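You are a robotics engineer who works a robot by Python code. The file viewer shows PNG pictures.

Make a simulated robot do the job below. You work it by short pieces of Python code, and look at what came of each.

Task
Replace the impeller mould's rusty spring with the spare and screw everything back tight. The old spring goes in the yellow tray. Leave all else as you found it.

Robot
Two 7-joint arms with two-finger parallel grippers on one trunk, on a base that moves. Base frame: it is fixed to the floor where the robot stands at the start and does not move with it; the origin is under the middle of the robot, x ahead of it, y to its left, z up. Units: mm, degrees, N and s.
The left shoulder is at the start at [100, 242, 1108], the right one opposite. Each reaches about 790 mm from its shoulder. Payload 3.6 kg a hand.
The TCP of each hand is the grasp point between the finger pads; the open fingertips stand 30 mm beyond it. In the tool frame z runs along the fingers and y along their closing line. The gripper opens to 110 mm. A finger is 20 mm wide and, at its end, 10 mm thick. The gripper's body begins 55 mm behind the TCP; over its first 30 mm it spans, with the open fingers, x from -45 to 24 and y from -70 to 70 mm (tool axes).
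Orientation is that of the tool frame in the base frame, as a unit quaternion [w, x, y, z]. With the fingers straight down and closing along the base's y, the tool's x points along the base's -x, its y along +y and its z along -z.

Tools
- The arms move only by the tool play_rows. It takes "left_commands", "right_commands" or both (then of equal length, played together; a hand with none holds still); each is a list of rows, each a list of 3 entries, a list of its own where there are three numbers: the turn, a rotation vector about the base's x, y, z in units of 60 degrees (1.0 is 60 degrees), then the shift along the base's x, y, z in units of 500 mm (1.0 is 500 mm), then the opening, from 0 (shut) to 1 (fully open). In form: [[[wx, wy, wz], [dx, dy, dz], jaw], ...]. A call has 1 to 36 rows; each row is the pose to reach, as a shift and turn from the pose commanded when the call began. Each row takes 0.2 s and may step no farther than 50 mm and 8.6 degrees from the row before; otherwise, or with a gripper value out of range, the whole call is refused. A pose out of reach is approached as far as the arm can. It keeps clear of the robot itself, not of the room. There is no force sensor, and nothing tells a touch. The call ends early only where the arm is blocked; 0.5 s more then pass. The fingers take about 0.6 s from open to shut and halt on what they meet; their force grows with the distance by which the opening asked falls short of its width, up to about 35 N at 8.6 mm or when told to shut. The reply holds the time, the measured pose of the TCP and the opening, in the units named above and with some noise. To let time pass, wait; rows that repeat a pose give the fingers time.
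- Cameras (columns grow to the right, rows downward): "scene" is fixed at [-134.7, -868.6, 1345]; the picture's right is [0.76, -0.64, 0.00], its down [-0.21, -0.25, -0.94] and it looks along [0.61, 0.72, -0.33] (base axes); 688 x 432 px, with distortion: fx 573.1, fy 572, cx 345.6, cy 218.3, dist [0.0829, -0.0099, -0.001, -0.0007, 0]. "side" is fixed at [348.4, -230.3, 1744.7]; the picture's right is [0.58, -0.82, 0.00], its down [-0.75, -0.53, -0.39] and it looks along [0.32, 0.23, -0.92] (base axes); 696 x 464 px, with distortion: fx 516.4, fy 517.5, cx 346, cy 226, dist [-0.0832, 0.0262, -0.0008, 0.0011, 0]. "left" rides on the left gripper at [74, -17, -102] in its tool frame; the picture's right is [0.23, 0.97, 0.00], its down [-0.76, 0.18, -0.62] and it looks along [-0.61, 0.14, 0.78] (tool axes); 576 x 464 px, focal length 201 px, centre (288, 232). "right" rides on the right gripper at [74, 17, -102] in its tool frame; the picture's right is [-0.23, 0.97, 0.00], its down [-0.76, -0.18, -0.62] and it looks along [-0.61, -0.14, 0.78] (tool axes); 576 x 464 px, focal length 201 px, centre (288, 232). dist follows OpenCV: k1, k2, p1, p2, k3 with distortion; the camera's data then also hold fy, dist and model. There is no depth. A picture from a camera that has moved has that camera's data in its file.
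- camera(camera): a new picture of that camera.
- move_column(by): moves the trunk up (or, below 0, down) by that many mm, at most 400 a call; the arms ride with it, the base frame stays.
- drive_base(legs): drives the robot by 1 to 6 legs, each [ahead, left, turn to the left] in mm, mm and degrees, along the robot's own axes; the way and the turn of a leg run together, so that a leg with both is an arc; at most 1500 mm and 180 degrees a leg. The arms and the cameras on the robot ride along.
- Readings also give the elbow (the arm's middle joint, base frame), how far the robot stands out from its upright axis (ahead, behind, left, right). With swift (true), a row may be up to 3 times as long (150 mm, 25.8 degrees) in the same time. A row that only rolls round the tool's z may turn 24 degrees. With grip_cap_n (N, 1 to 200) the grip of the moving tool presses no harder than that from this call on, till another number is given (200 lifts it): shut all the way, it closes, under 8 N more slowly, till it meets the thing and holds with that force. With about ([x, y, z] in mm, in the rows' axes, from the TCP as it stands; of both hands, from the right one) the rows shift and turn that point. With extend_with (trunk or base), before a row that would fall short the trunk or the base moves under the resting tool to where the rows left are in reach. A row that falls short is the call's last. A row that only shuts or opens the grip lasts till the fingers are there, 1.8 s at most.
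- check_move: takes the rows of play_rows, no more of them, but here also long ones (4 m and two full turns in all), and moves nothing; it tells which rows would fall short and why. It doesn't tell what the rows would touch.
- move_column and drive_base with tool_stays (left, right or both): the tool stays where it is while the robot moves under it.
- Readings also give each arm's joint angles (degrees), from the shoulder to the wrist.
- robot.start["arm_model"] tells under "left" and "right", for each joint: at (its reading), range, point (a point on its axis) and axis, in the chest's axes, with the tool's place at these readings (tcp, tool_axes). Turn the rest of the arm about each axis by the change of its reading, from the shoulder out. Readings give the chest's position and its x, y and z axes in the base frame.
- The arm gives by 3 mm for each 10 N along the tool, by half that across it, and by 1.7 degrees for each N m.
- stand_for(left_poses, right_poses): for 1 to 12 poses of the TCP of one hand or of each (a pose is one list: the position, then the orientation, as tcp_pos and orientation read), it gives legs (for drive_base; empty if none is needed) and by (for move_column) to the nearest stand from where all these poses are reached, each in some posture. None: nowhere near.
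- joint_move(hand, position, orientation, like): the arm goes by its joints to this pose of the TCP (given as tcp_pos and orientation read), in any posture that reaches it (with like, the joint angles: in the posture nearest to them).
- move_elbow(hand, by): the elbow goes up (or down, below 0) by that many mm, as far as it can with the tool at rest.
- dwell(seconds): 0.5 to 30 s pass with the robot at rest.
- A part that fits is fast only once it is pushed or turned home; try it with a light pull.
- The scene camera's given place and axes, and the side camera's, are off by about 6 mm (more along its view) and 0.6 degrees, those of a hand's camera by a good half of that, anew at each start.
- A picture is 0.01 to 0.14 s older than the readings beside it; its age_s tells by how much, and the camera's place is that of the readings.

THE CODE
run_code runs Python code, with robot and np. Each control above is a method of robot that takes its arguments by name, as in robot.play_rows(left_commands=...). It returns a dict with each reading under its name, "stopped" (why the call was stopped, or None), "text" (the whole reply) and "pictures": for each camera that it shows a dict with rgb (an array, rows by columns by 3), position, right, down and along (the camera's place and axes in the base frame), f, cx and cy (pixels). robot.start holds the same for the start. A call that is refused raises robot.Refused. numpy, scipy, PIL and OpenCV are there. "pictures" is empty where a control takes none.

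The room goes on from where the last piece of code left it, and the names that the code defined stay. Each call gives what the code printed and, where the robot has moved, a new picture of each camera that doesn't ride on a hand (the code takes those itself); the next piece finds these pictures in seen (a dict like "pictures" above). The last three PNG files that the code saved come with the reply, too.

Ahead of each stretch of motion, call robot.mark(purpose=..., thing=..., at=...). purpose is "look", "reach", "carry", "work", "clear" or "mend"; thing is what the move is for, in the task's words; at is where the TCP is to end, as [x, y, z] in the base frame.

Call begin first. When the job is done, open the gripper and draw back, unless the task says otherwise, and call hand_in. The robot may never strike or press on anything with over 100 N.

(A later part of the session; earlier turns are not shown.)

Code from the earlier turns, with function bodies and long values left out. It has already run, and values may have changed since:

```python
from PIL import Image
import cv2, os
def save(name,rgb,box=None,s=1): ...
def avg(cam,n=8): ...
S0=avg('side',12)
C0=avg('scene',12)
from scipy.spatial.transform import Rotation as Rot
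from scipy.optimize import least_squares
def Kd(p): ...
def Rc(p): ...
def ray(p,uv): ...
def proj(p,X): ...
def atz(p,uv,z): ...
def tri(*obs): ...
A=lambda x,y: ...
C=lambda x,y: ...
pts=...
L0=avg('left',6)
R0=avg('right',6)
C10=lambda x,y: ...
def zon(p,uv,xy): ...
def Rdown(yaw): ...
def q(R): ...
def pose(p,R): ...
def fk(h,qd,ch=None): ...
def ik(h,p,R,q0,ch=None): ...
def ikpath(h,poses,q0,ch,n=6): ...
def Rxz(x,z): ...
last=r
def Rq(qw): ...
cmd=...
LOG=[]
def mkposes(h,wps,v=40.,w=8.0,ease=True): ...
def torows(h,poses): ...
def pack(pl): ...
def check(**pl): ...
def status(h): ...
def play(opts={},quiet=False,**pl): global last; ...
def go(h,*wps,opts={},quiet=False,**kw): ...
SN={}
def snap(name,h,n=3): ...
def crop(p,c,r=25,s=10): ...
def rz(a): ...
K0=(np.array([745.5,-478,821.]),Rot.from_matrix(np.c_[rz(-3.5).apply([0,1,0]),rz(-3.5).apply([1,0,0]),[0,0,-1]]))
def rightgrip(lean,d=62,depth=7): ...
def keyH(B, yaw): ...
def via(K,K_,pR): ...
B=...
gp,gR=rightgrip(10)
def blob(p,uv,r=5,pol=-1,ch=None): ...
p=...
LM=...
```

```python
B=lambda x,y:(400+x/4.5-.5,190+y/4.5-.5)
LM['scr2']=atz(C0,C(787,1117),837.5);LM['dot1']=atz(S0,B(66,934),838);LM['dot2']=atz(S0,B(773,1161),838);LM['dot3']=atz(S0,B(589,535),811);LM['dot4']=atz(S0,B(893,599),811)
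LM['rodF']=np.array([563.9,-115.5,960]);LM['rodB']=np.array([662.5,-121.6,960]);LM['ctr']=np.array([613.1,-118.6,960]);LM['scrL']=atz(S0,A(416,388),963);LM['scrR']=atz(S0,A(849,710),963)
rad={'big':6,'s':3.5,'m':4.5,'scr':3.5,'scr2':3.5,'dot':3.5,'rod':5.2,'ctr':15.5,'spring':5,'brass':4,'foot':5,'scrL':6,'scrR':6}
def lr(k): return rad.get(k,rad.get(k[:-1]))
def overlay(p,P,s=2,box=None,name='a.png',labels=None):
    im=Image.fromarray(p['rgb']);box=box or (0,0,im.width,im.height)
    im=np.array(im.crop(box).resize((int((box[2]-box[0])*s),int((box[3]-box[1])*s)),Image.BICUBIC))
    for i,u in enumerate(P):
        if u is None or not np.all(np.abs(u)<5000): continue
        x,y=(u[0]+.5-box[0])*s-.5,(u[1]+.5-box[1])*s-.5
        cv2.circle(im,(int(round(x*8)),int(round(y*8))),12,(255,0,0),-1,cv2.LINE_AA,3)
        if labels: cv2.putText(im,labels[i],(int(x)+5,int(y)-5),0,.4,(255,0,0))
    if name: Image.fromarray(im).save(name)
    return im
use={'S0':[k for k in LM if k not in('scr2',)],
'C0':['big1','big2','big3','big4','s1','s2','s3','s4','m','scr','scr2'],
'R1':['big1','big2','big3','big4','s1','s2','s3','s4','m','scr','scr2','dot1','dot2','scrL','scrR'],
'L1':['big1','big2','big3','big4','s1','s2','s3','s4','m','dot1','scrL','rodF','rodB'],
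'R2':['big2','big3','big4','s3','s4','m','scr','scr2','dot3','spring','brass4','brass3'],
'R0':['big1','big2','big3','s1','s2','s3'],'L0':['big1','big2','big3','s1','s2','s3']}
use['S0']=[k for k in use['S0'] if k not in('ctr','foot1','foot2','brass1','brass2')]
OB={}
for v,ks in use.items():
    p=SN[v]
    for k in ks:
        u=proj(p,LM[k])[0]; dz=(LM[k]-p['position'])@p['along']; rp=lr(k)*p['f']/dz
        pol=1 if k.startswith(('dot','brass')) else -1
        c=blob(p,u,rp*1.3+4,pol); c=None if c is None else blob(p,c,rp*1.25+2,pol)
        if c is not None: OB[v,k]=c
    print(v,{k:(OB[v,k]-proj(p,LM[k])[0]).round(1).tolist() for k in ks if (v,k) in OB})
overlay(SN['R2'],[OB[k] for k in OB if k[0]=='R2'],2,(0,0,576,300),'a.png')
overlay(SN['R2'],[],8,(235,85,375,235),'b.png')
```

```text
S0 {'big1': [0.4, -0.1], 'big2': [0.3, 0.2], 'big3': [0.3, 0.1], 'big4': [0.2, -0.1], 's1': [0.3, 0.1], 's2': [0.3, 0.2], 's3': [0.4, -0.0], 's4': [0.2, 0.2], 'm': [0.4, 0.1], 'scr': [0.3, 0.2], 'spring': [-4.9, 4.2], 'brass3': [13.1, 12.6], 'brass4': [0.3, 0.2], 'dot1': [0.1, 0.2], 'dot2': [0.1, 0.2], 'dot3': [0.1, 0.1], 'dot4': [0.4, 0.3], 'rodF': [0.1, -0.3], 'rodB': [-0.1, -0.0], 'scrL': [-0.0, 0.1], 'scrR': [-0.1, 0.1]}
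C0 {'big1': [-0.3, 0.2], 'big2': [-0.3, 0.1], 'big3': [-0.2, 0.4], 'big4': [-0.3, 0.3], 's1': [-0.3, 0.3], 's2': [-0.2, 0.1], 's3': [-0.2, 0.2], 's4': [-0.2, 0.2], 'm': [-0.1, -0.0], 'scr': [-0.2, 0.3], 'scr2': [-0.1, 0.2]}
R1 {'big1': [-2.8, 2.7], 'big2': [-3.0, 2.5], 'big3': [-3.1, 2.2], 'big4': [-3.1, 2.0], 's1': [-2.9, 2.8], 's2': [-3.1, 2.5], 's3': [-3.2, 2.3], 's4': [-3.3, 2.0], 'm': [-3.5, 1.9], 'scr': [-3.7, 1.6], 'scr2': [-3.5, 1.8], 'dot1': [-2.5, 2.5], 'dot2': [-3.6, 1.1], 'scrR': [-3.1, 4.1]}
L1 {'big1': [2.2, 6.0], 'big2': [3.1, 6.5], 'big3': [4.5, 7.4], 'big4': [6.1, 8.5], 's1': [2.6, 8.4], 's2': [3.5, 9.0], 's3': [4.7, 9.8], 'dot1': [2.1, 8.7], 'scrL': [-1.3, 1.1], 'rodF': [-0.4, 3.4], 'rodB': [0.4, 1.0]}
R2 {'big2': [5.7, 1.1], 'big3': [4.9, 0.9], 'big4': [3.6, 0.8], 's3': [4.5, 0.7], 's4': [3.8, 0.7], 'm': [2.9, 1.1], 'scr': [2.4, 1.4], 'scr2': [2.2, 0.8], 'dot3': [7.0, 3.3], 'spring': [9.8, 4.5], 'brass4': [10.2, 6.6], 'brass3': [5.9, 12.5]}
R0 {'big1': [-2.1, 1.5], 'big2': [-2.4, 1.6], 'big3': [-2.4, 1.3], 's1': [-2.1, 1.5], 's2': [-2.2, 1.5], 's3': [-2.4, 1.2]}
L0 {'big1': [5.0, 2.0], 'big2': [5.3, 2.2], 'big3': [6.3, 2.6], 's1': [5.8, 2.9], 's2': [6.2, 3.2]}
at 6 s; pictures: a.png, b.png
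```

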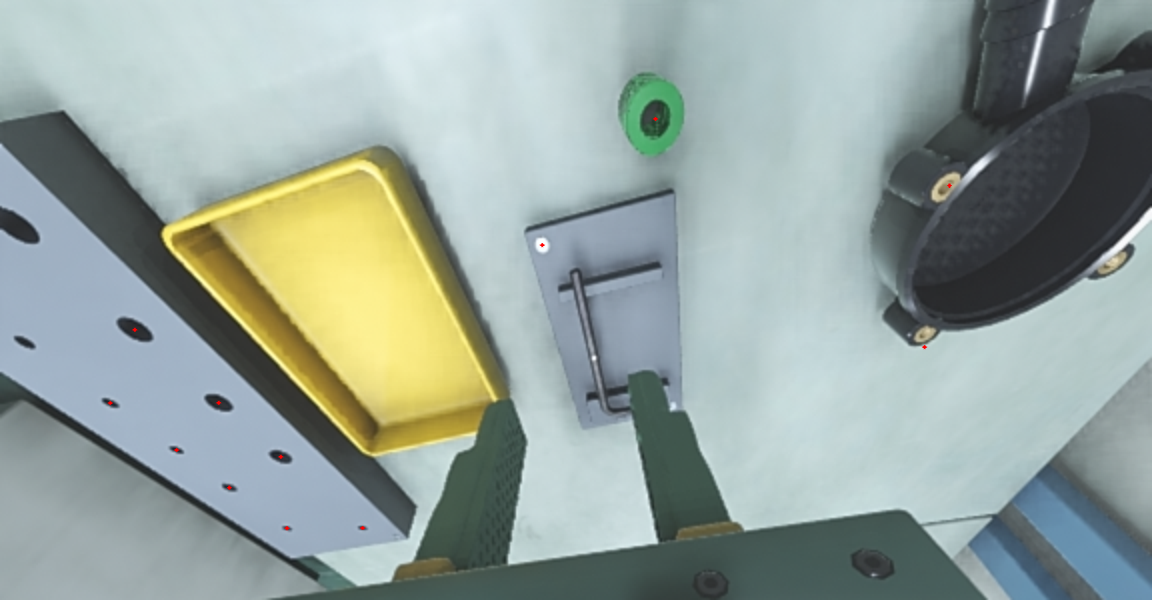

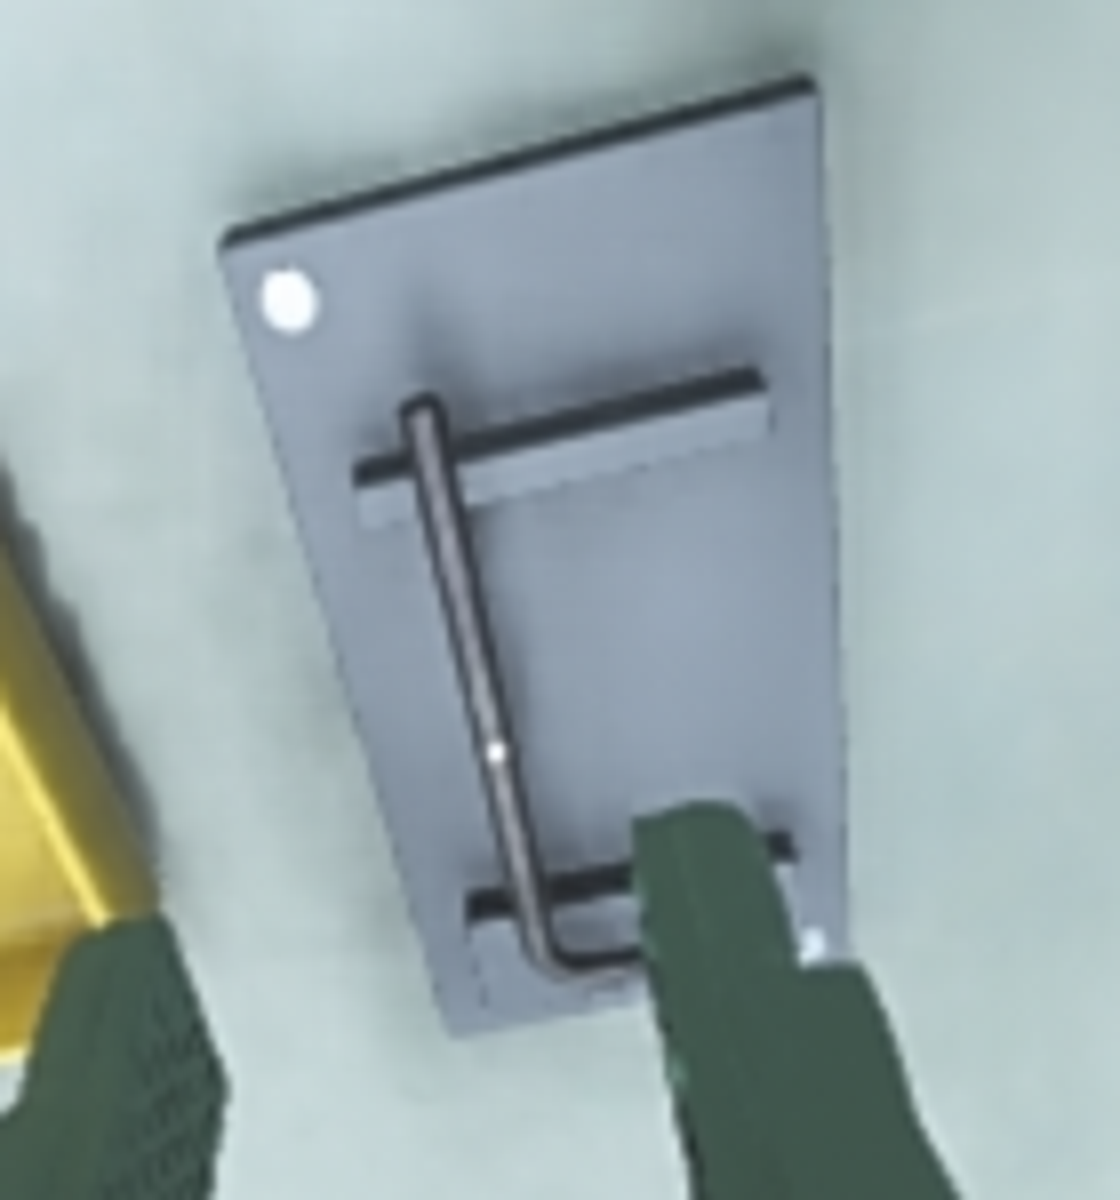

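```python
def cropg(p,c,r=20,s=10,gam=1.0,grid=5):
    x,y=int(round(c[0])),int(round(c[1])); im=Image.fromarray(p['rgb']).crop((x-r,y-r,x+r,y+r)).resize((2*r*s,2*r*s),Image.BICUBIC); im=np.array(im)
    if gam!=1: im=(255*(im/255.)**gam).astype(np.uint8)
    for k in range(x-r,x+r):
        if k%grid==0:
            X=int((k-(x-r)+.5)*s); cv2.line(im,(X,0),(X,8),(255,0,0),1)
            if k%(2*grid)==0: cv2.putText(im,str(k),(X-12,20),0,.4,(255,0,0))
    for k in range(y-r,y+r):
        if k%grid==0:
            Y=int((k-(y-r)+.5)*s); cv2.line(im,(0,Y),(8,Y),(255,0,0),1)
            if k%(2*grid)==0: cv2.putText(im,str(k),(10,Y+4),0,.4,(255,0,0))
    return im
a=np.hstack([cropg(SN['R1'],(210,220),gam=.6),cropg(SN['R1'],(375,190),gam=.6),cropg(SN['R2'],(252,210),gam=.6)])
b=np.hstack([cropg(SN['L1'],(205,185),gam=.6),cropg(SN['L1'],(362,215),gam=.6),cropg(SN['R2'],(322,198),gam=.6)])
save('a.png',np.vstack([a,b]))
for v in ('R1','L1','R2'):
    p=SN[v]
    for sy in (-1,1): print(v,sy,proj(p,[p['tcp']+p['R'].apply([sx,sy*p['w']/2,30]) for sx in (10,-10)]).round(1).tolist())
```

```text
R1 -1 [[214.3, 204.3], [225.2, 224.8]]
R1 1 [[362.3, 172.5], [362.4, 197.7]]
L1 -1 [[213.6, 171.7], [213.5, 197.1]]
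L1 1 [[362.0, 203.7], [351.0, 224.3]]
R2 -1 [[259.2, 194.9], [267.1, 216.9]]
R2 1 [[313.1, 183.3], [317.0, 207.0]]
at 6 s; pictures: a.png
```

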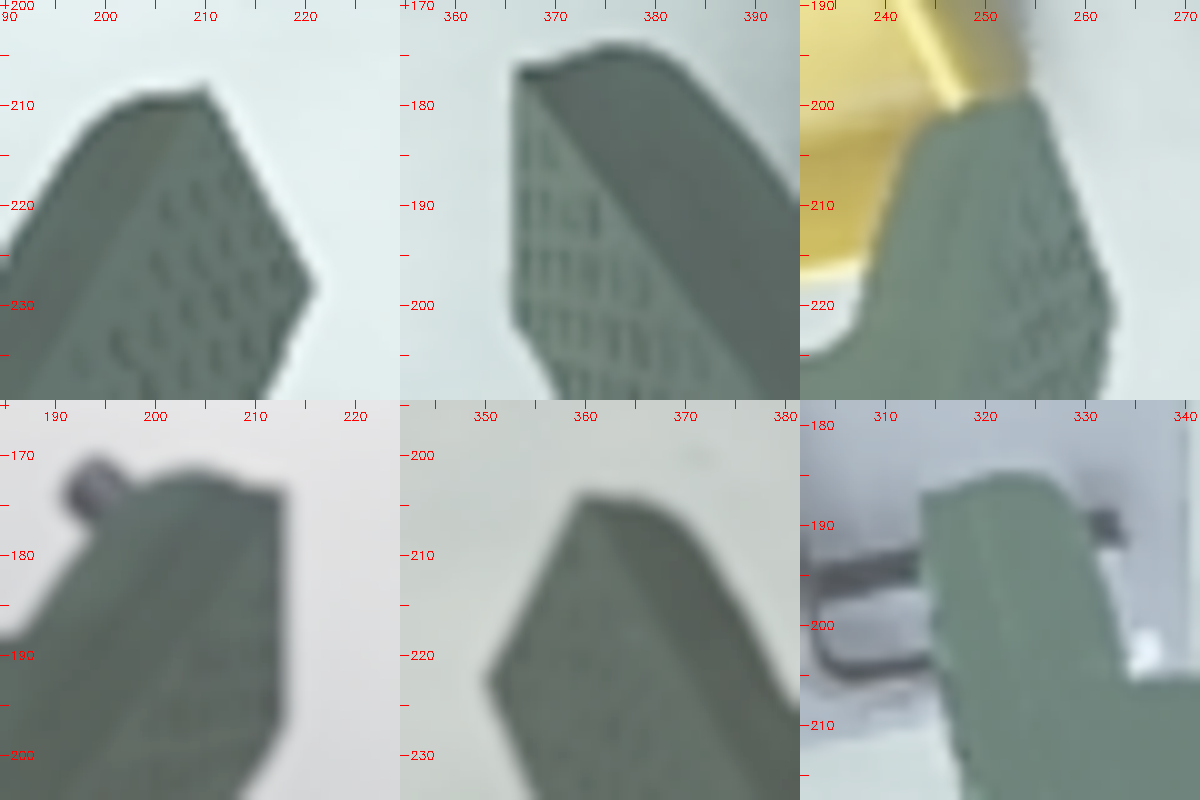

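```python
for k in [('S0','spring'),('S0','brass3'),('R2','brass3'),('R2','brass4'),('S0','brass4')]: OB.pop(k,None)
OB['S0','spring']=np.array(B(596,370));OB['C0','spring']=np.array(C(869,706));OB['R2','dot4']=np.array([336,202.7])
for k,(a,b) in pts.items():
    if k in('foot1','foot2','topcorner'): LM[k]=tri((S0,a),(C0,b))[0];OB['S0',k]=np.array(a);OB['C0',k]=np.array(b)
FING=[('right',[10,-55.1,30],(210.2,208.0)),('right',[-10,-55.1,30],(221.0,228.2)),('right',[10,55.1,30],(365.8,176.0)),('right',[-10,55.1,30],(365.7,201.3)),
('right',[10,-19.95,30],(254.9,198.5)),('right',[-10,-19.95,30],(263.0,220.8)),('right',[10,19.95,30],(313.5,186.8)),
('left',[10,-55.05,30],(213.0,173.3)),('left',[-10,-55.05,30],(213.1,196.9)),('left',[10,55.05,30],(359.5,203.8)),('left',[-10,55.05,30],(350.0,222.7))]
NOM={}
for h,v in (('left','L1'),('right','R1')):
    p=SN[v]; NOM[h]=(np.array([74,-17 if h=='left' else 17,-102.]),Rot.from_matrix(p['R'].inv().as_matrix()@Rc(p).T))
CAL={h:np.zeros(7) for h in ('left','right','S0','C0')}; OFF={h:np.zeros(6) for h in ('left','right')}; DEV={}
PLANES=[['big1','big2','big3','big4','s1','s2','s3','s4','m','scr','scr2'],['dot3','dot4'],['rodF','rodB'],['scrL','scrR'],['foot1','foot2']]
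def mkcam(pos,R,f,like=None):
    M=R.as_matrix(); d=dict(like) if like else {}
    d.update(position=pos,right=M[:,0],down=M[:,1],along=M[:,2])
    if f: d.update(f=f,cx=287.5,cy=231.5)
    return d
def toolcam(h,cal=None):
    c=CAL[h] if cal is None else cal
    return NOM[h][0]+c[:3],Rot.from_rotvec(np.radians(c[3:6]))*NOM[h][1],200.9*(1+c[6]/100)
def toolpose(p,off=None,dev=None):
    h=p['hand'];off=OFF[h] if off is None else off; dev=np.zeros(6) if dev is None else dev
    if p['cmd'] is None: P_,R_=p['tcp'],p['R']
    else: P_,R_=p['cmd'][0]+off[:3],Rot.from_rotvec(np.radians(off[3:]))*p['cmd'][1]
    return P_+dev[:3],Rot.from_rotvec(np.radians(dev[3:]))*R_
def cam(v,cal=None,off=None,dev=None):
    p=SN[v]
    if 'hand' not in p:
        c=CAL[v] if cal is None else cal
        U,_,Vt=np.linalg.svd(Rc(p).T)
        return mkcam(p['position']+c[:3],Rot.from_rotvec(np.radians(c[3:6]))*Rot.from_matrix(U@Vt),None,p)
    P_,R_=toolpose(p,off,DEV.get(v) if dev is None else dev); t,Rm,f=toolcam(p['hand'],cal)
    return mkcam(P_+R_.apply(t),R_*Rm,f,p)
def tcam(h,rgb=None):
    t,Rm,f=toolcam(h); return mkcam(t,Rm,f,{'rgb':rgb})
def pj(c,X):
    if 'dist' in c: return proj(c,X)
    Y=(np.atleast_2d(X)-c['position'])@Rc(c).T; return Y[:,:2]/Y[:,2:]*c['f']+[c['cx'],c['cy']]
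FREE=[]  # indices into LOG of readings with the hand free of load
def BA(show=True):
    views=sorted({v for v,k in OB}); hv=[v for v in views if 'hand' in SN[v]]
    lms=sorted({k for v,k in OB}); 
    x0=np.r_[np.concatenate([CAL[h] for h in CAL]),np.concatenate([OFF[h] for h in OFF]),np.concatenate([DEV.get(v,np.zeros(6)) for v in hv]),np.concatenate([LM[k] for k in lms])]
    ks={v:[k for (vv,k) in OB if vv==v] for v in views}; U={v:np.array([OB[v,k] for k in ks[v]]) for v in views}; ix={v:[lms.index(k) for k in ks[v]] for v in views}
    L0_=np.array([LM[k] for k in lms])
    def un(x):
        cal=dict(zip(CAL,x[:28].reshape(4,7)));off=dict(zip(OFF,x[28:40].reshape(2,6)));dev=dict(zip(hv,x[40:40+6*len(hv)].reshape(-1,6)));return cal,off,dev,x[40+6*len(hv):].reshape(-1,3)
    def f(x,parts=False):
        cal,off,dev,L=un(x);res=[];pr={}
        for v in views:
            p=SN[v]
            c=cam(v,cal[p['hand']],off[p['hand']],dev[v]) if v in hv else cam(v,cal[v])
            e=pj(c,L[ix[v]])-U[v];pr[v]=e;res.append(e.ravel()/0.25)
            if v in hv:
                res.append(dev[v]/(np.array([.4,.4,.4,.1,.1,.1]) if p['cmd'] is not None else np.array([.8,.8,.8,.1,.1,.1])))
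                if p['cmd'] is not None:
                    P_,R_=toolpose(p,off[p['hand']],dev[v]);res.append((P_-p['tcp'])/.7);res.append(np.degrees((R_*p['R'].inv()).as_rotvec())/.1)
        fe=[]
        for h,X,u in FING:
            t,Rm,ff=toolcam(h,cal[h]);fe.append(pj(mkcam(t,Rm,ff),np.array(X,float))[0]-u)
        pr['fing']=np.array(fe);res.append(np.ravel(fe)/.6)
        for h in cal: res.append(cal[h]/(np.array([3.5,3.5,4.5,.35,.35,.35,.1]) if h in OFF else np.array([7,7,7,.6,.6,.6,1])))
        for h in off: res.append(off[h]/np.array([1.5,1.5,1.5,.15,.15,.15]))
        for pl in PLANES:
            z=np.array([L[lms.index(k),2] for k in pl if k in lms])
            if len(z)>1: res.append((z-z.mean())/.1)
        res.append((L-L0_).ravel()/30)
        return pr if parts else np.concatenate(res)
    s=least_squares(f,x0,loss='soft_l1',f_scale=2.,x_scale='jac',max_nfev=30)
    cal,off,dev,L=un(s.x);CAL.update(cal);OFF.update(off);DEV.update(dev);LM.update(dict(zip(lms,L)))
    if show:
        pr=f(s.x,True)
        print({v:round(float(np.sqrt((e**2).mean())),2) for v,e in pr.items()})
        print('bad',[(v,k,e.round(1).tolist()) for v in views for k,e in zip(ks[v],pr[v]) if np.abs(e).max()>.7])
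        for h in CAL: print(h,CAL[h],OFF.get(h,''))
BA()
for k in LM: print(k,LM[k],end='; ')
```

```text
{'C0': 0.07, 'L0': 0.05, 'L1': 0.06, 'R0': 0.06, 'R1': 0.05, 'R2': 0.05, 'S0': 0.07, 'fing': 0.63}
bad []
left [ 0.31  0.74 -3.28  0.2   0.37  0.6  -0.01] [ 0.14 -0.64  0.2  -0.02  0.   -0.01]
right [-1.48  1.02  6.89  0.3   0.17 -0.22  0.01] [ 0.23  0.61  0.45  0.01 -0.01 -0.01]
S0 [-1.11  1.49  1.22 -0.28 -0.22 -0.22  0.  ] 
C0 [-5.78 -3.28 -2.33 -0.31 -0.26 -0.3  -0.  ] 
big1 [ 556.72 -307.39  831.72]; big2 [ 553.92 -352.36  831.73]; big3 [ 551.04 -397.29  831.74]; big4 [ 548.16 -442.26  831.74]; s1 [ 501.86 -303.88  831.71]; s2 [ 499.44 -341.83  831.74]; s3 [ 497.02 -379.89  831.73]; s4 [ 494.59 -417.82  831.73]; m [ 492.14 -455.74  831.74]; scr [ 542.8  -526.89  831.74]; spring [ 799.14 -347.37  827.43]; foot1 [541.61 -75.22 848.87]; foot2 [ 536.74 -155.56  848.85]; brass1 [ 960.98 -374.56  842.07]; brass2 [ 976.36 -442.89  840.98]; brass3 [ 908.3  -456.93  841.21]; brass4 [ 894.29 -389.24  841.23]; scr2 [ 488.88 -508.49  831.72]; dot1 [ 479.99 -284.71  831.29]; dot2 [ 559.95 -547.18  829.87]; dot3 [ 744.01 -381.87  804.99]; dot4 [ 793.11 -501.82  804.99]; rodF [ 569.24 -117.2   952.  ]; rodB [ 668.79 -123.63  952.  ]; ctr [ 613.1 -118.6  960. ]; scrL [622.49 -57.64 955.99]; scrR [ 614.48 -183.57  955.99]; topcorner [ 545.74 -211.44  955.43];
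at 6 s; pictures: none, as the robot has not moved
```

```python
cS,cC,c2=cam('S0'),cam('C0'),cam('R2')
D=lambda x,y:(235+x/8-.5,85+y/8-.5)
print('tip',tri((cS,B(639,517)),(cC,C(904,788)),(c2,D(421,406))))
print('end',tri((cS,B(868,590)),(cC,C(1138,852))))
print('plate c',tri((cS,B(567,537)),(cC,C(840,808)),(c2,D(219,250))),tri((cS,B(651,412)),(cC,C(931,767)),(c2,D(819,96))))
print('supp',tri((cS,B(700,462)),(cC,C(972,780)),(c2,D(768,388))))
for z in (812,815): print(z,[atz(c2,D(*u),z) for u in [(421,406),(496,750),(520,880),(630,968),(352,487),(768,388),(362,530),(467,922)]], atz(cS,B(868,590),z))
a=np.hstack([cropg(S0,(566,316),32,9),cropg(C0,(575,329),32,9)]);save('a.png',a)
```

```text
tip (array([ 756.92, -393.1 ,  817.53]), [0.5, 0.3, 0.3])
end (array([ 784.86, -487.09,  817.14]), [0.2, 0.2])
plate c (array([ 737.89, -374.02,  805.08]), [0.1, 0.3, 0.5]) (array([ 806.95, -378.77,  804.99]), [0.3, 0.5, 0.4])
supp (array([ 796.12, -404.84,  812.85]), [0.4, 0.4, 0.7])
812 [array([ 756.18, -395.45,  812.  ]), array([ 752.88, -444.7 ,  812.  ]), array([ 750.65, -468.24,  812.  ]), array([ 763.5 , -491.04,  812.  ]), array([ 745.14, -402.39,  812.  ]), array([ 796.75, -405.73,  812.  ]), array([ 744.62, -408.05,  812.  ]), array([ 740.72, -473.68,  812.  ])] [ 787.1  -488.32  812.  ]
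815 [array([ 756.44, -394.23,  815.  ]), array([ 753.19, -442.73,  815.  ]), array([ 750.99, -465.92,  815.  ]), array([ 763.65, -488.37,  815.  ]), array([ 745.57, -401.07,  815.  ]), array([ 796.39, -404.35,  815.  ]), array([ 745.05, -406.64,  815.  ]), array([ 741.21, -471.28,  815.  ])] [ 785.69 -487.48  815.  ]
at 6 s; pictures: a.png
```

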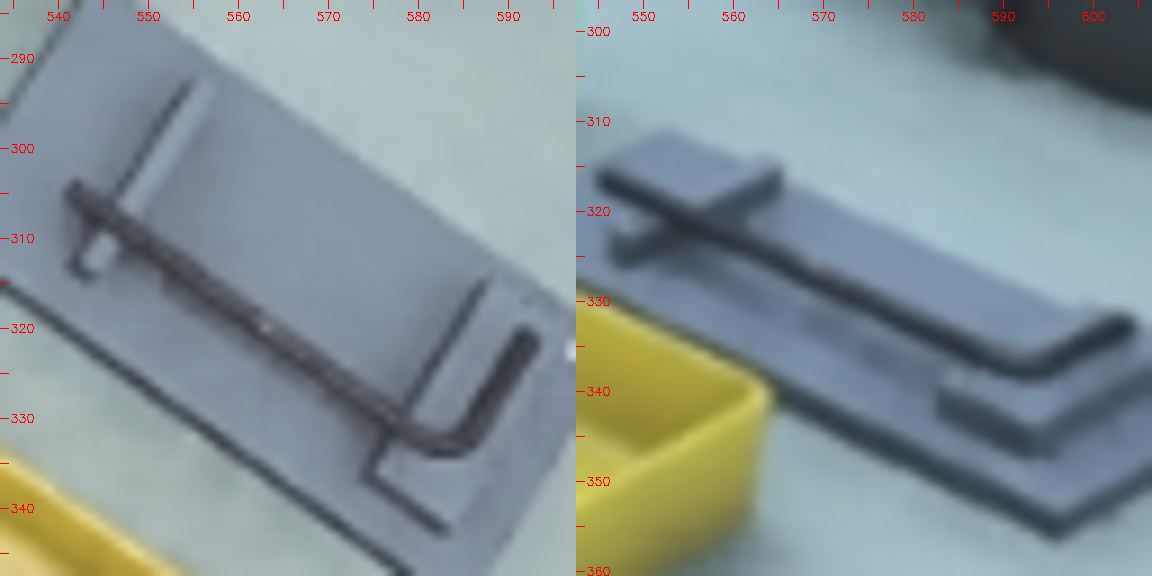

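```python
import builtins
def play(opts={},quiet=False,**pl):
    global last
    pl=pack(pl);n=len(next(iter(pl.values())))
    for i in range(0,n,36):
        part={h:v[i:i+36] for h,v in pl.items()}
        r=robot.play_rows(**{h+'_commands':torows(h,v) for h,v in part.items()},**opts); last=r
        for h,v in part.items(): cmd[h]=list(v[-1])
        LOG.append(({h:list(cmd[h]) for h in cmd},{k:v for k,v in r.items() if k!='pictures'}))
        extra=[l for l in r['text'].split('\n') if not l.startswith(('time','left_','right_','trunk travel','robot x','stands out','chest','left joints allow','right joints allow'))]
        if r['stopped'] or extra: print('NOTE',r['stopped'],extra)
        if r['stopped']: 
            for h in pl: print(status(h))
            raise RuntimeError('stopped')
    if not quiet:
        for h in pl: print(status(h))
    return r
def mark(purpose,thing,at): robot.mark(purpose=purpose,thing=thing,at=[round(float(x),1) for x in at])
def W(h,p): return np.array(p,float)-OFF[h][:3]   # world -> command
K0=(np.array([749.6,-484.5,816.5]),Rot.from_matrix(np.c_[rz(-4.4).apply([0,1,0]),rz(-4.4).apply([1,0,0]),[0,0,-1]]))
gR=rz(-4.4)*Rot.from_euler('x',-10,degrees=True)*Rdown(-90)
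gp=W('right',K0[0]+K0[1].apply([62,0,0])-gR.apply([0,0,30-7.6]))
mark('reach','hex key',gp)
go('right',(gp-gR.apply([0,0,25]),gR,24,30),(gp,gR,24,10))
p=snap('R3','right',4)
c=cam('R3')
overlay(p,pj(c,[K0[0],K0[0]+K0[1].apply([91,0,0]),K0[0]+K0[1].apply([62,0,0]),K0[0]+K0[1].apply([0,35,0]),LM['dot3']]),5,(190,70,400,280),'a.png')
```

```text
right cmd [ 754.4 -419.4  838.1] err [0.4 0.9 2.1] ang [0.2 0.2 0.2] w 24.1 q [92, 35, -86, 74, -142, 112, -83] elb [518, -548, 1054]
at 8 s; pictures: scene, side, a.png
```

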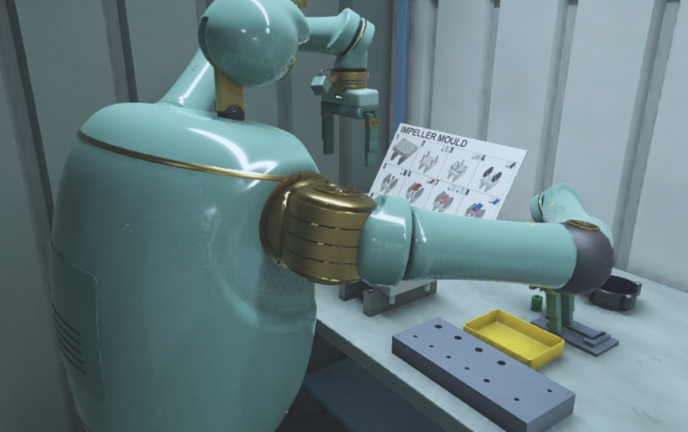

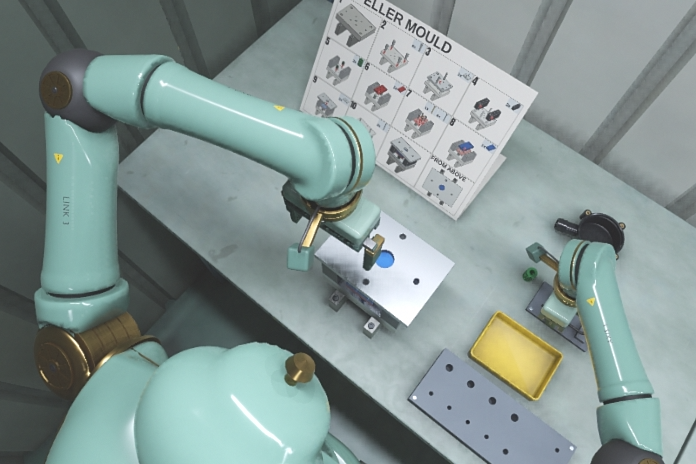

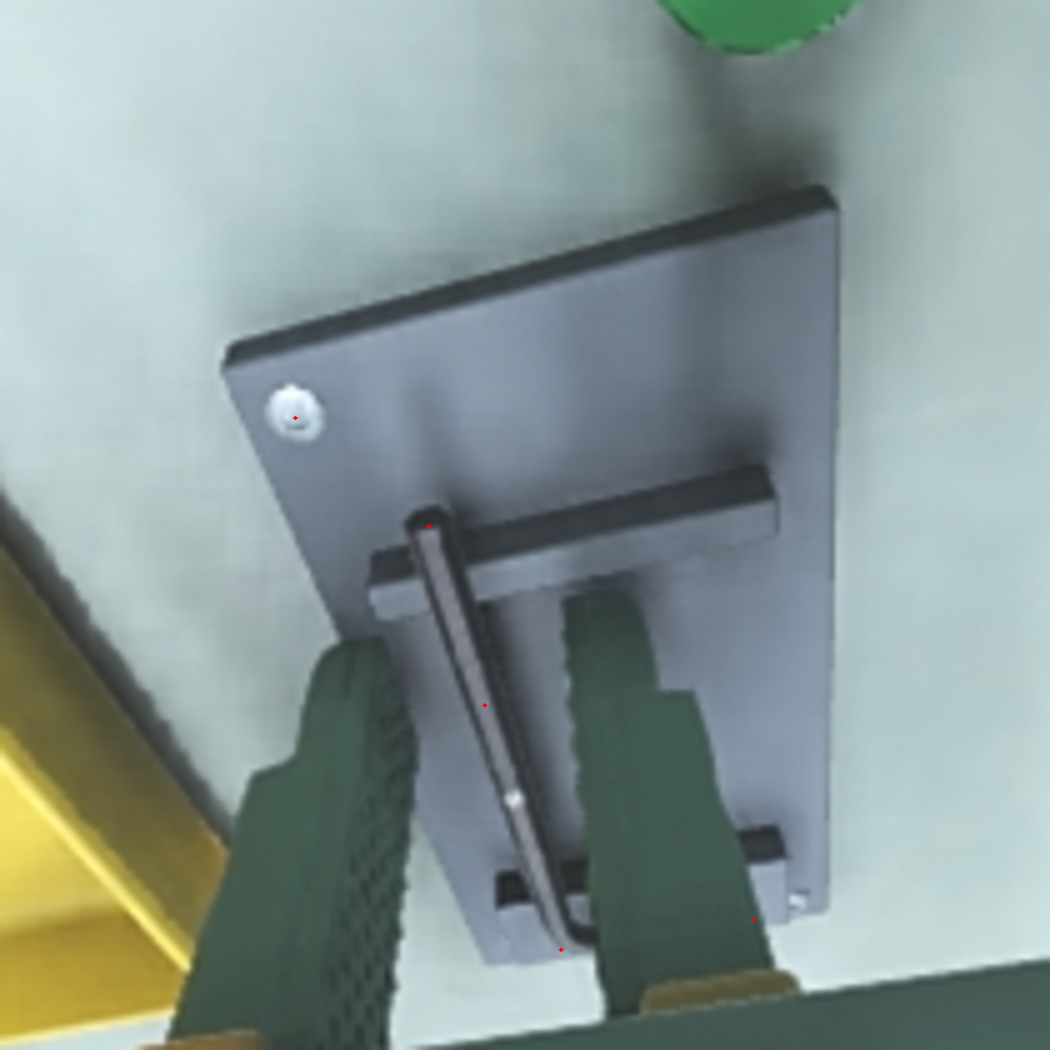

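```python
go('right',(None,None,0))
p=snap('R4','right',3)
KEYPICK=(gp.copy(),gR)
mark('carry','hex key',gp+[0,0,100])
go('right',(gp+[0,0,15],None,None,15),(gp+[-10,10,100],None,None,35))
p2=snap('R5','right',4)
a=overlay(p,[],5,(220,130,360,280),None);b=overlay(p2,[],5,(220,130,360,280),None)
save('a.png',np.hstack([a,b]))
```

```text
right cmd [ 754.4 -419.4  838.1] err [0.5 1.3 1.6] ang [0.1 0.1 0.2] w 4.7 q [92, 35, -86, 74, -142, 112, -83] elb [517, -544, 1057]
right cmd [ 744.4 -409.4  938.1] err [-0.4  0.   0.2] ang [0.1 0.1 0.2] w 4.7 q [104, 37, -89, 80, -139, 124, -86] elb [516, -554, 1117]
at 10 s; pictures: scene, side, a.png
```

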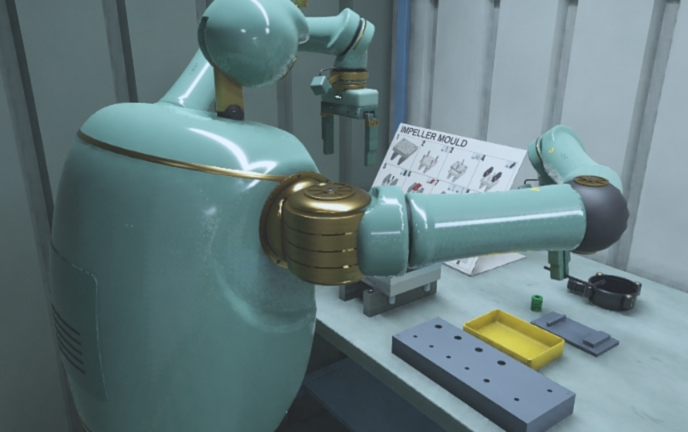

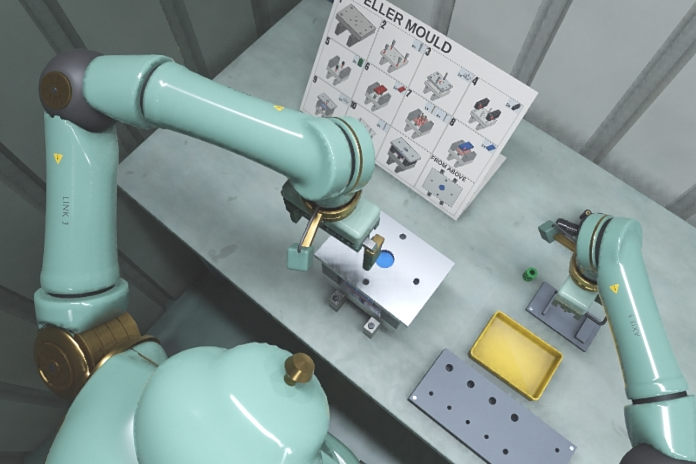

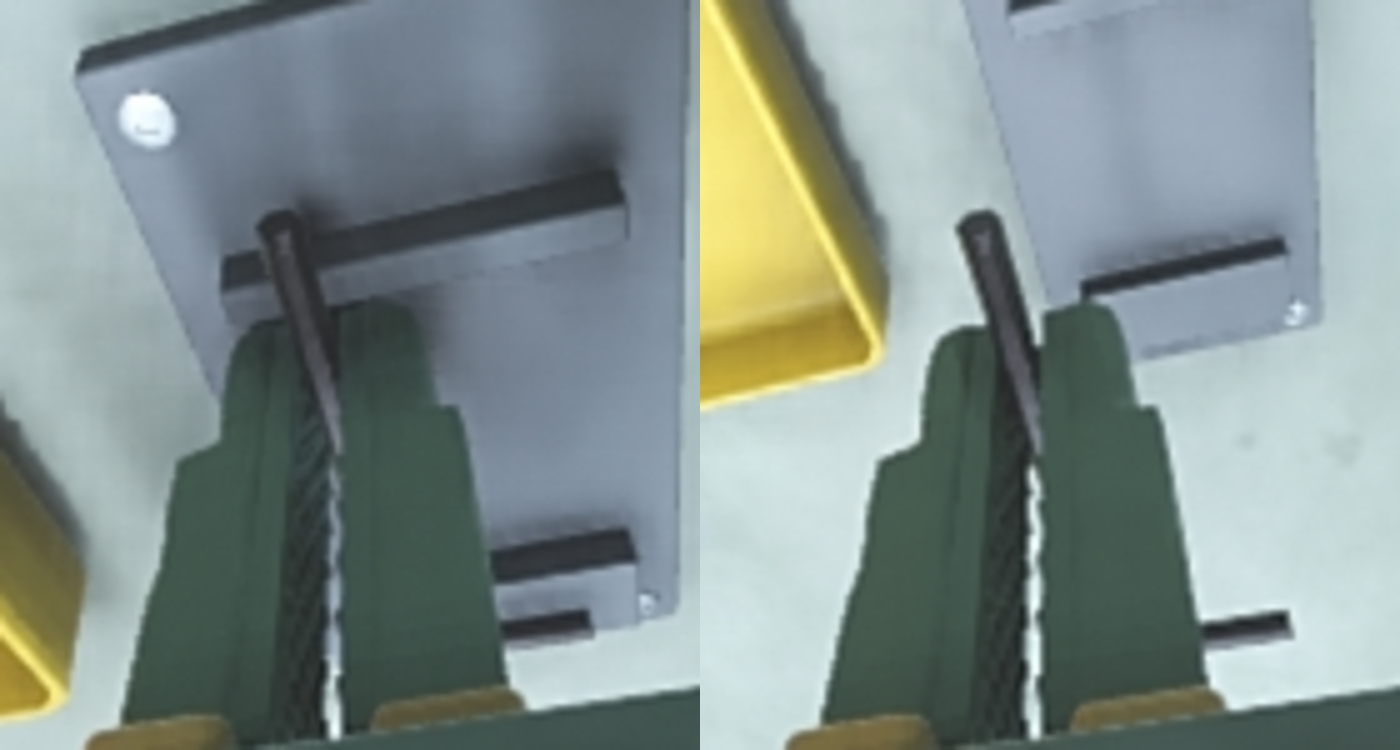

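```python
KH=keyH([600,-215,1040],-25)
pr,Rr=via(K0,KH,(gp+OFF['right'][:3],gR)); pr=W('right',pr)
Rl=Rdown(-25); pl_=W('left',KH[0]-Rl.apply([6,0,19]))
pre=pl_+Rl.apply([30,0,-28])
print(pr,pl_,pre)
rposes=mkposes('right',[(pr,Rr,0)],w=7.5)
# arc upward a little on the way
n=len(rposes); rposes=[(p+[0,0,30*np.sin(np.pi*(i+1)/n)],R,o) for i,(p,R,o) in enumerate(rposes)]
lposes=mkposes('left',[(pre,Rl,36)],v=np.linalg.norm(pre-cmd['left'][0])/n+.01)
print(n,len(lposes),check(right=rposes,left=lposes))
qq=np.array(last['right_joint angles'])
for p_,R_,o in rposes[::3]+rposes[-1:]:
    qq,e=ik('right',p_,R_,qq); print(qq.round(0),round(e,1),fk('right',qq)[2].round(0))
```

```text
[ 650.16 -263.45 1039.55] [ 605.3 -216.9 1058.8] [ 578.11 -204.22 1086.8 ]
18 18 every row is in reach
[ 104.   37.  -86.   78. -135.  126.  -84.] 0.0 [ 519. -553. 1115.]
[ 101.   37.  -76.   74. -125.  131.  -76.] 0.0 [ 516. -557. 1107.]
[  93.   39.  -62.   75. -115.  129.  -59.] 0.0 [ 508. -567. 1079.]
[  80.   40.  -44.   83. -105.  119.  -35.] 0.0 [ 490. -577. 1029.]
[ 63.  38. -26.  95. -98. 103. -10.] 0.0 [ 461. -574.  966.]
[ 45.  31. -11. 108. -99.  87.  14.] 0.0 [ 421. -546.  896.]
[  35.   24.   -5.  118. -104.   76.   29.] 0.0 [ 388. -514.  856.]
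at 10 s; pictures: scene, side
```

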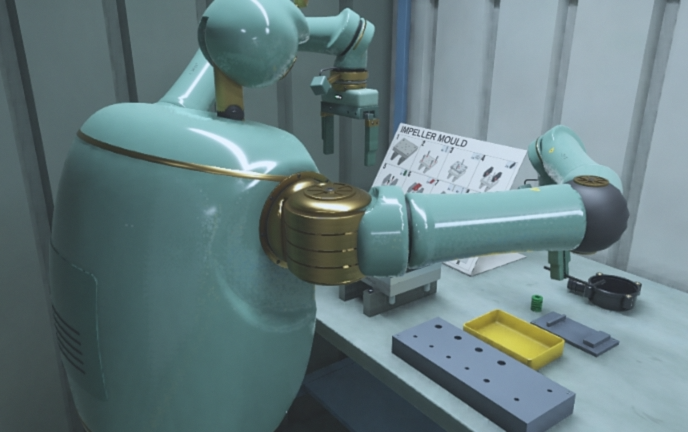

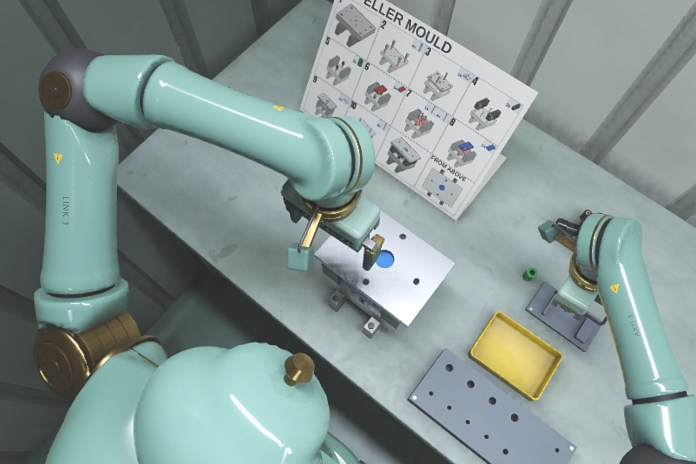

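```python
mark('carry','hex key',pr)
play(right=rposes[:12],left=lposes[:12])
```

```text
right cmd [ 681.6 -312.1 1031.7] err [-1.1  1.2  1.3] ang [0.  0.2 0.1] w 4.7 q [68, 37, -29, 90, -103, 113, -19] elb [476, -568, 979]
left cmd [ 570.5 -157.5 1096.6] err [0.7 0.  1.2] ang [-0.1 -0.1  0.1] w 61.0 q [136, 11, -94, 96, 157, -108, 102] elb [511, 126, 1275]
at 12 s; pictures: scene, side
```

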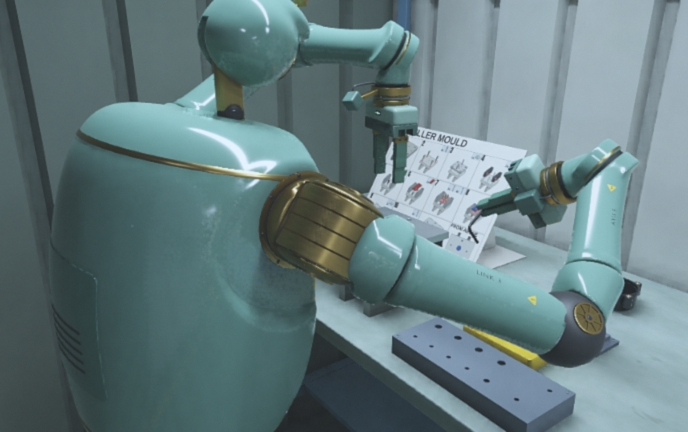

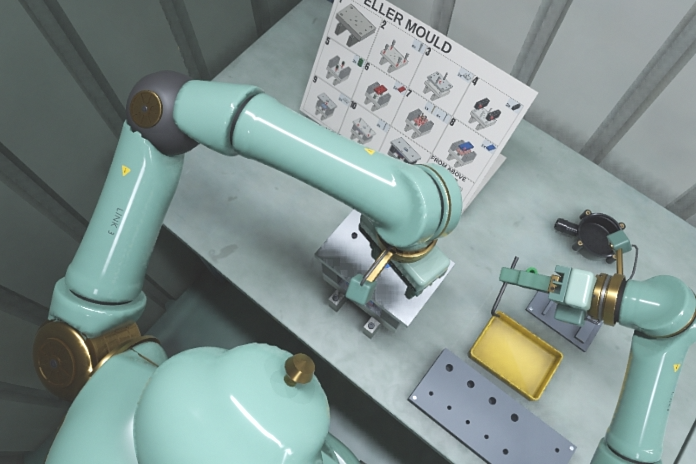

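```python
mark('carry','hex key',pr)
last=robot.move_elbow(hand='right',by=90);print(status('right'))
qq=np.array(last['right_joint angles'])
for p_,R_,o in rposes[12:]:
    qq,e=ik('right',p_,R_,qq)
el=fk('right',qq)[2];print(qq.round(0),el.round(0))
if el[2]>915:
    play(right=rposes[12:],left=lposes[12:])
    p=snap('L2','left',4);p2=snap('R6','right',3)
    save('l.png',p['rgb'],(100,40,476,330),3);save('r.png',p2['rgb'],(100,40,476,330),2)
```

```text
right cmd [ 681.6 -312.1 1031.7] err [-1.   1.3  1.1] ang [-0.1  0.1  0.1] w 4.7 q [88, 51, -65, 90, -70, 88, -20] elb [462, -622, 1062]
[ 61.  60. -52. 118. -44.  31.  12.] [ 395. -647. 1003.]
right cmd [ 650.2 -263.4 1039.5] err [-0.3  0.7  1.4] ang [ 0.4  0.2 -0.2] w 4.7 q [61, 59, -52, 118, -44, 30, 13] elb [393, -648, 1003]
left cmd [ 578.1 -204.2 1086.8] err [-1.  -1.7  1.8] ang [-0.1  0.   0. ] w 35.9 q [133, 3, -92, 88, 155, -110, 95] elb [523, 83, 1262]
at 15 s; pictures: scene, side, l.png, r.png
```

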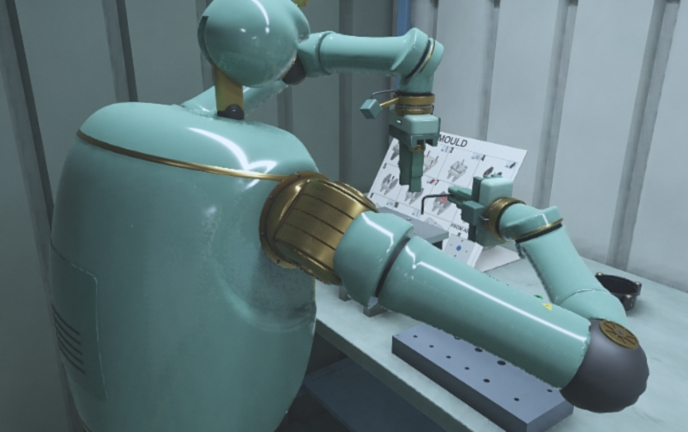

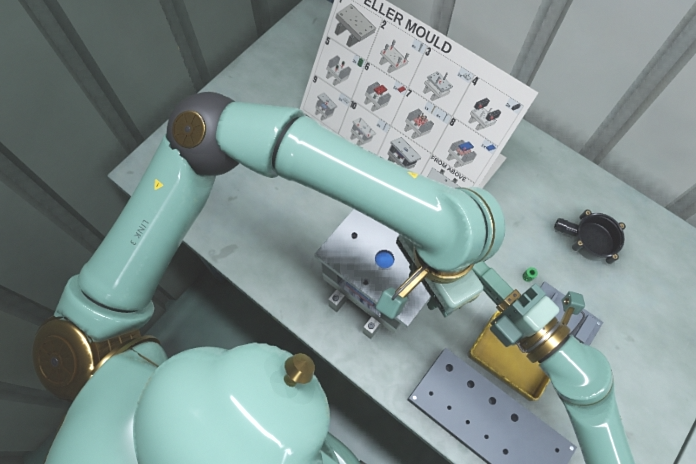

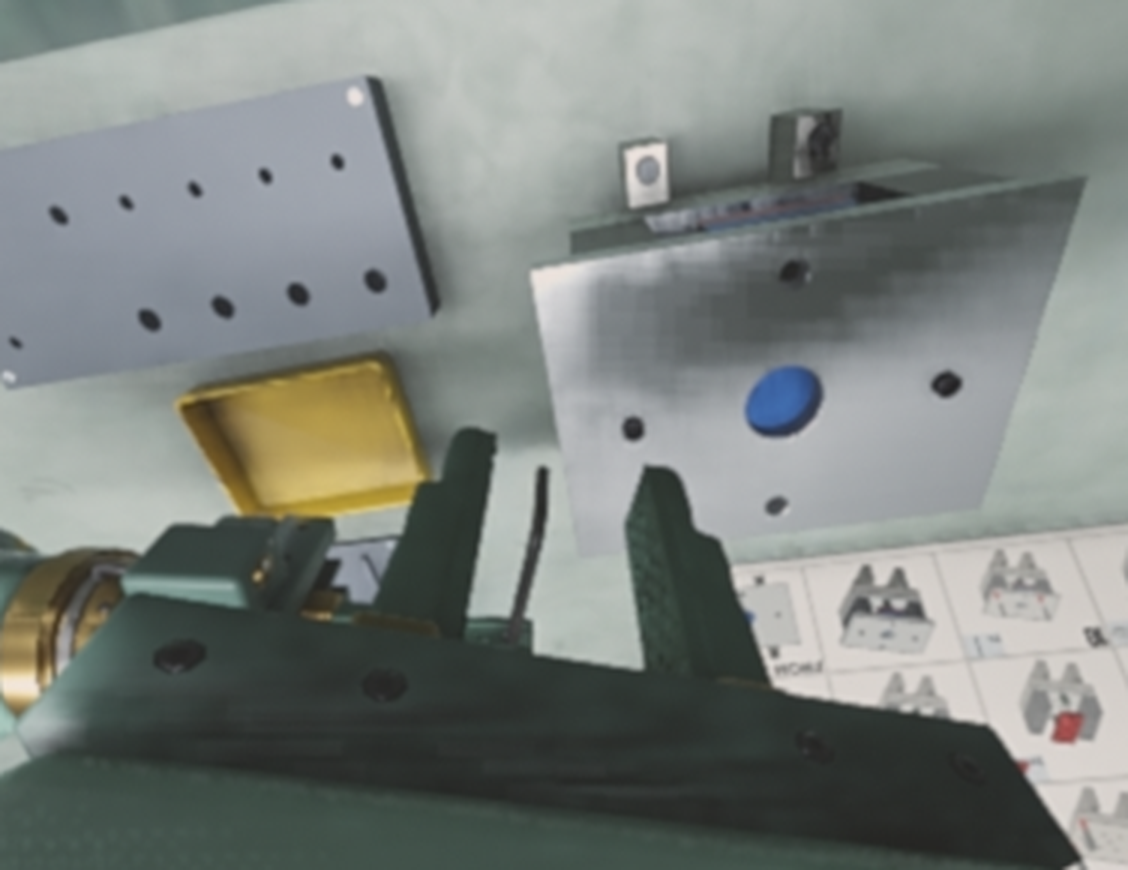

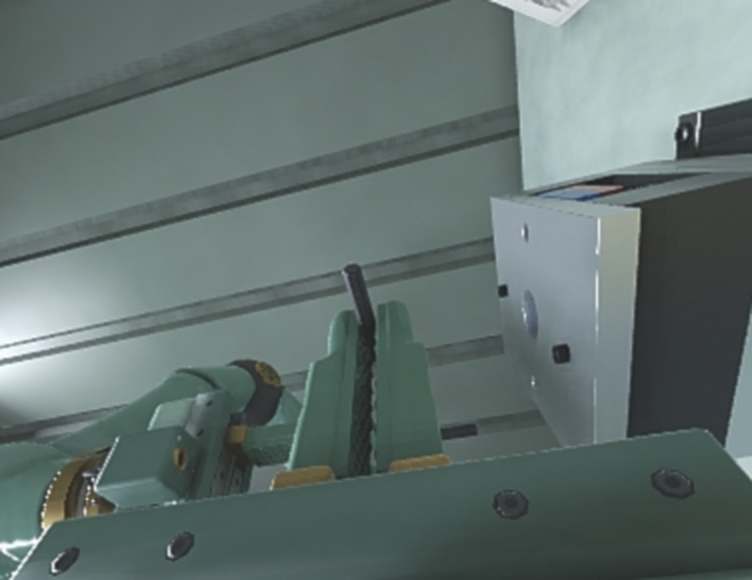

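```python
def addobs(v,ks,show=True,pol=None):
    c=cam(v);o={}
    for k in ks:
        u=pj(c,LM[k])[0]; dz=(LM[k]-c['position'])@c['along']; rp=lr(k)*c['f']/dz
        pl=pol or (1 if k.startswith(('dot','brass')) else -1)
        b=blob(c,u,rp*1.3+3,pl); b=None if b is None else blob(c,b,rp*1.3+2,pl)
        if b is not None and np.linalg.norm(b-u)<5: OB[v,k]=b;o[k]=(b-u).round(1).tolist()
    if show: print(v,o)
addobs('L2',['big1','big2','big3','big4','s1','s2','s3','s4','m','scr','dot1','scrL','scrR'])
addobs('R6',['scrR']);addobs('R3',['dot3'])
BA()
print({k:LM[k] for k in('scrL','scrR','rodF','rodB','s1')},DEV['L2'],DEV['R6'])
cl,cr=cam('L2'),cam('R6')
KP=[KH[0]+KH[1].apply(x) for x in ([0,35.5,0],[0,15,0],[0,0,0],[25,0,0],[50,0,0],[91,0,0])]
a=overlay(cl,pj(cl,KP),8,(245,180,325,270),None);b=overlay(cr,pj(cr,KP+[LM['scrR'],LM['scrL']]),6,(265,160,415,280),None)
save('a.png',np.hstack([a,b]))
```

```text
L2 {'big1': [0.5, 0.3], 'big2': [0.7, 0.1], 'big3': [0.7, 0.1], 'big4': [0.8, 0.1], 's1': [0.7, 0.4], 's2': [0.8, 0.4], 's3': [0.9, 0.4], 's4': [1.0, 0.3], 'm': [1.0, 0.3], 'scr': [0.8, 0.0], 'dot1': [0.7, 0.6], 'scrL': [-0.9, 0.5], 'scrR': [0.4, 0.3]}
R6 {'scrR': [-4.0, 0.1]}
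R3 {'dot3': [-0.2, -1.8]}
{'C0': 0.07, 'L0': 0.04, 'L1': 0.08, 'L2': 0.07, 'R0': 0.06, 'R1': 0.08, 'R2': 0.06, 'R3': 0.06, 'R6': 0.19, 'S0': 0.07, 'fing': 0.76}
bad []
left [ 0.94  0.19 -4.04  0.03  0.28  0.53 -0.03] [-0.32 -0.74  1.35 -0.02  0.    0.01]
right [-0.7   0.81  6.09  0.17  0.01 -0.31 -0.01] [ 0.15  0.53  0.73  0.11  0.06 -0.02]
S0 [-0.88  1.95  1.08 -0.28 -0.23 -0.17  0.  ] 
C0 [-4.27 -2.73 -1.96 -0.3  -0.26 -0.24  0.  ] 
{'scrL': array([621.86, -57.77, 958.62]), 'scrR': array([ 613.99, -182.98,  958.65]), 'rodF': array([ 568.84, -116.88,  954.24]), 'rodB': array([ 668.23, -123.18,  954.24]), 's1': array([ 502.12, -303.16,  832.77])} [-0.31  0.05  0.42 -0.01  0.03  0.03] [-0.18 -0.14 -0.38  0.06  0.06 -0.08]
at 15 s; pictures: a.png
```

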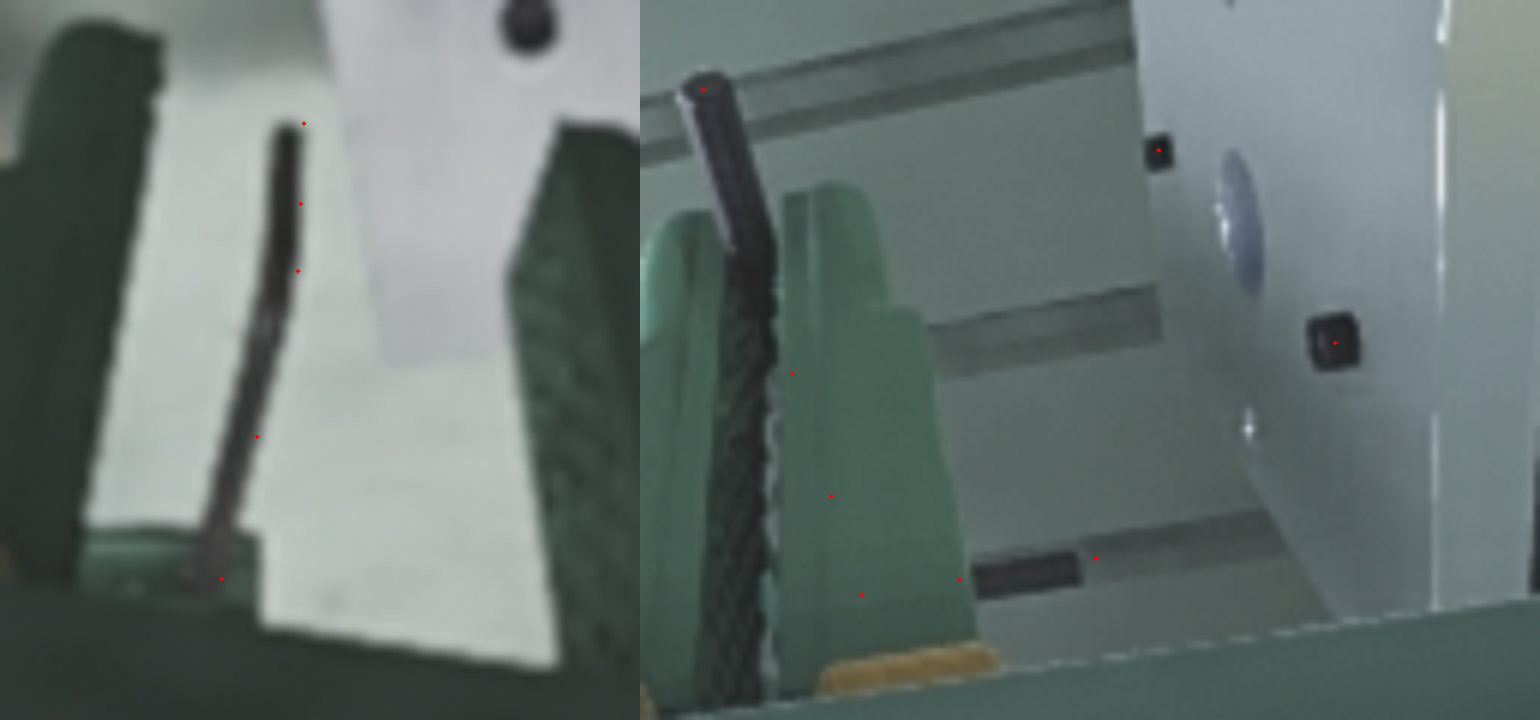

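```python
tip,e=tri((cl,(280.4,195.8)),(cr,(338.0,254.0)));print('short tip',tip,e,KH[1].inv().apply(tip-KH[0]))
for uv in [(280.0,210),(277.3,222),(274.0,236),(270.1,252)]:
    o,v=ray(cl,uv)
    if uv[1]>215: X=atz(cl,uv,1040.5)
    else:
        n=KH[1].apply([1,0,0]);X=o+v*((tip-o)@n)/(v@n)
    print(uv,KH[1].inv().apply(X-KH[0]))
print(KH[1].as_matrix())
```

```text
short tip [ 599.63 -216.86 1006.93] [0.4, 0.4] [ 0.45 33.07 -1.84]
(280.0, 210) [ 0.45  5.92 -1.72]
(277.3, 222) [10.03 -0.5  -2.19]
(274.0, 236) [27.56 -0.5  -2.15]
(270.1, 252) [50.19 -0.5  -2.23]
[[ 0.91  0.    0.42]
 [-0.42  0.    0.91]
 [ 0.   -1.    0.  ]]
at 15 s; pictures: none, as the robot has not moved
```

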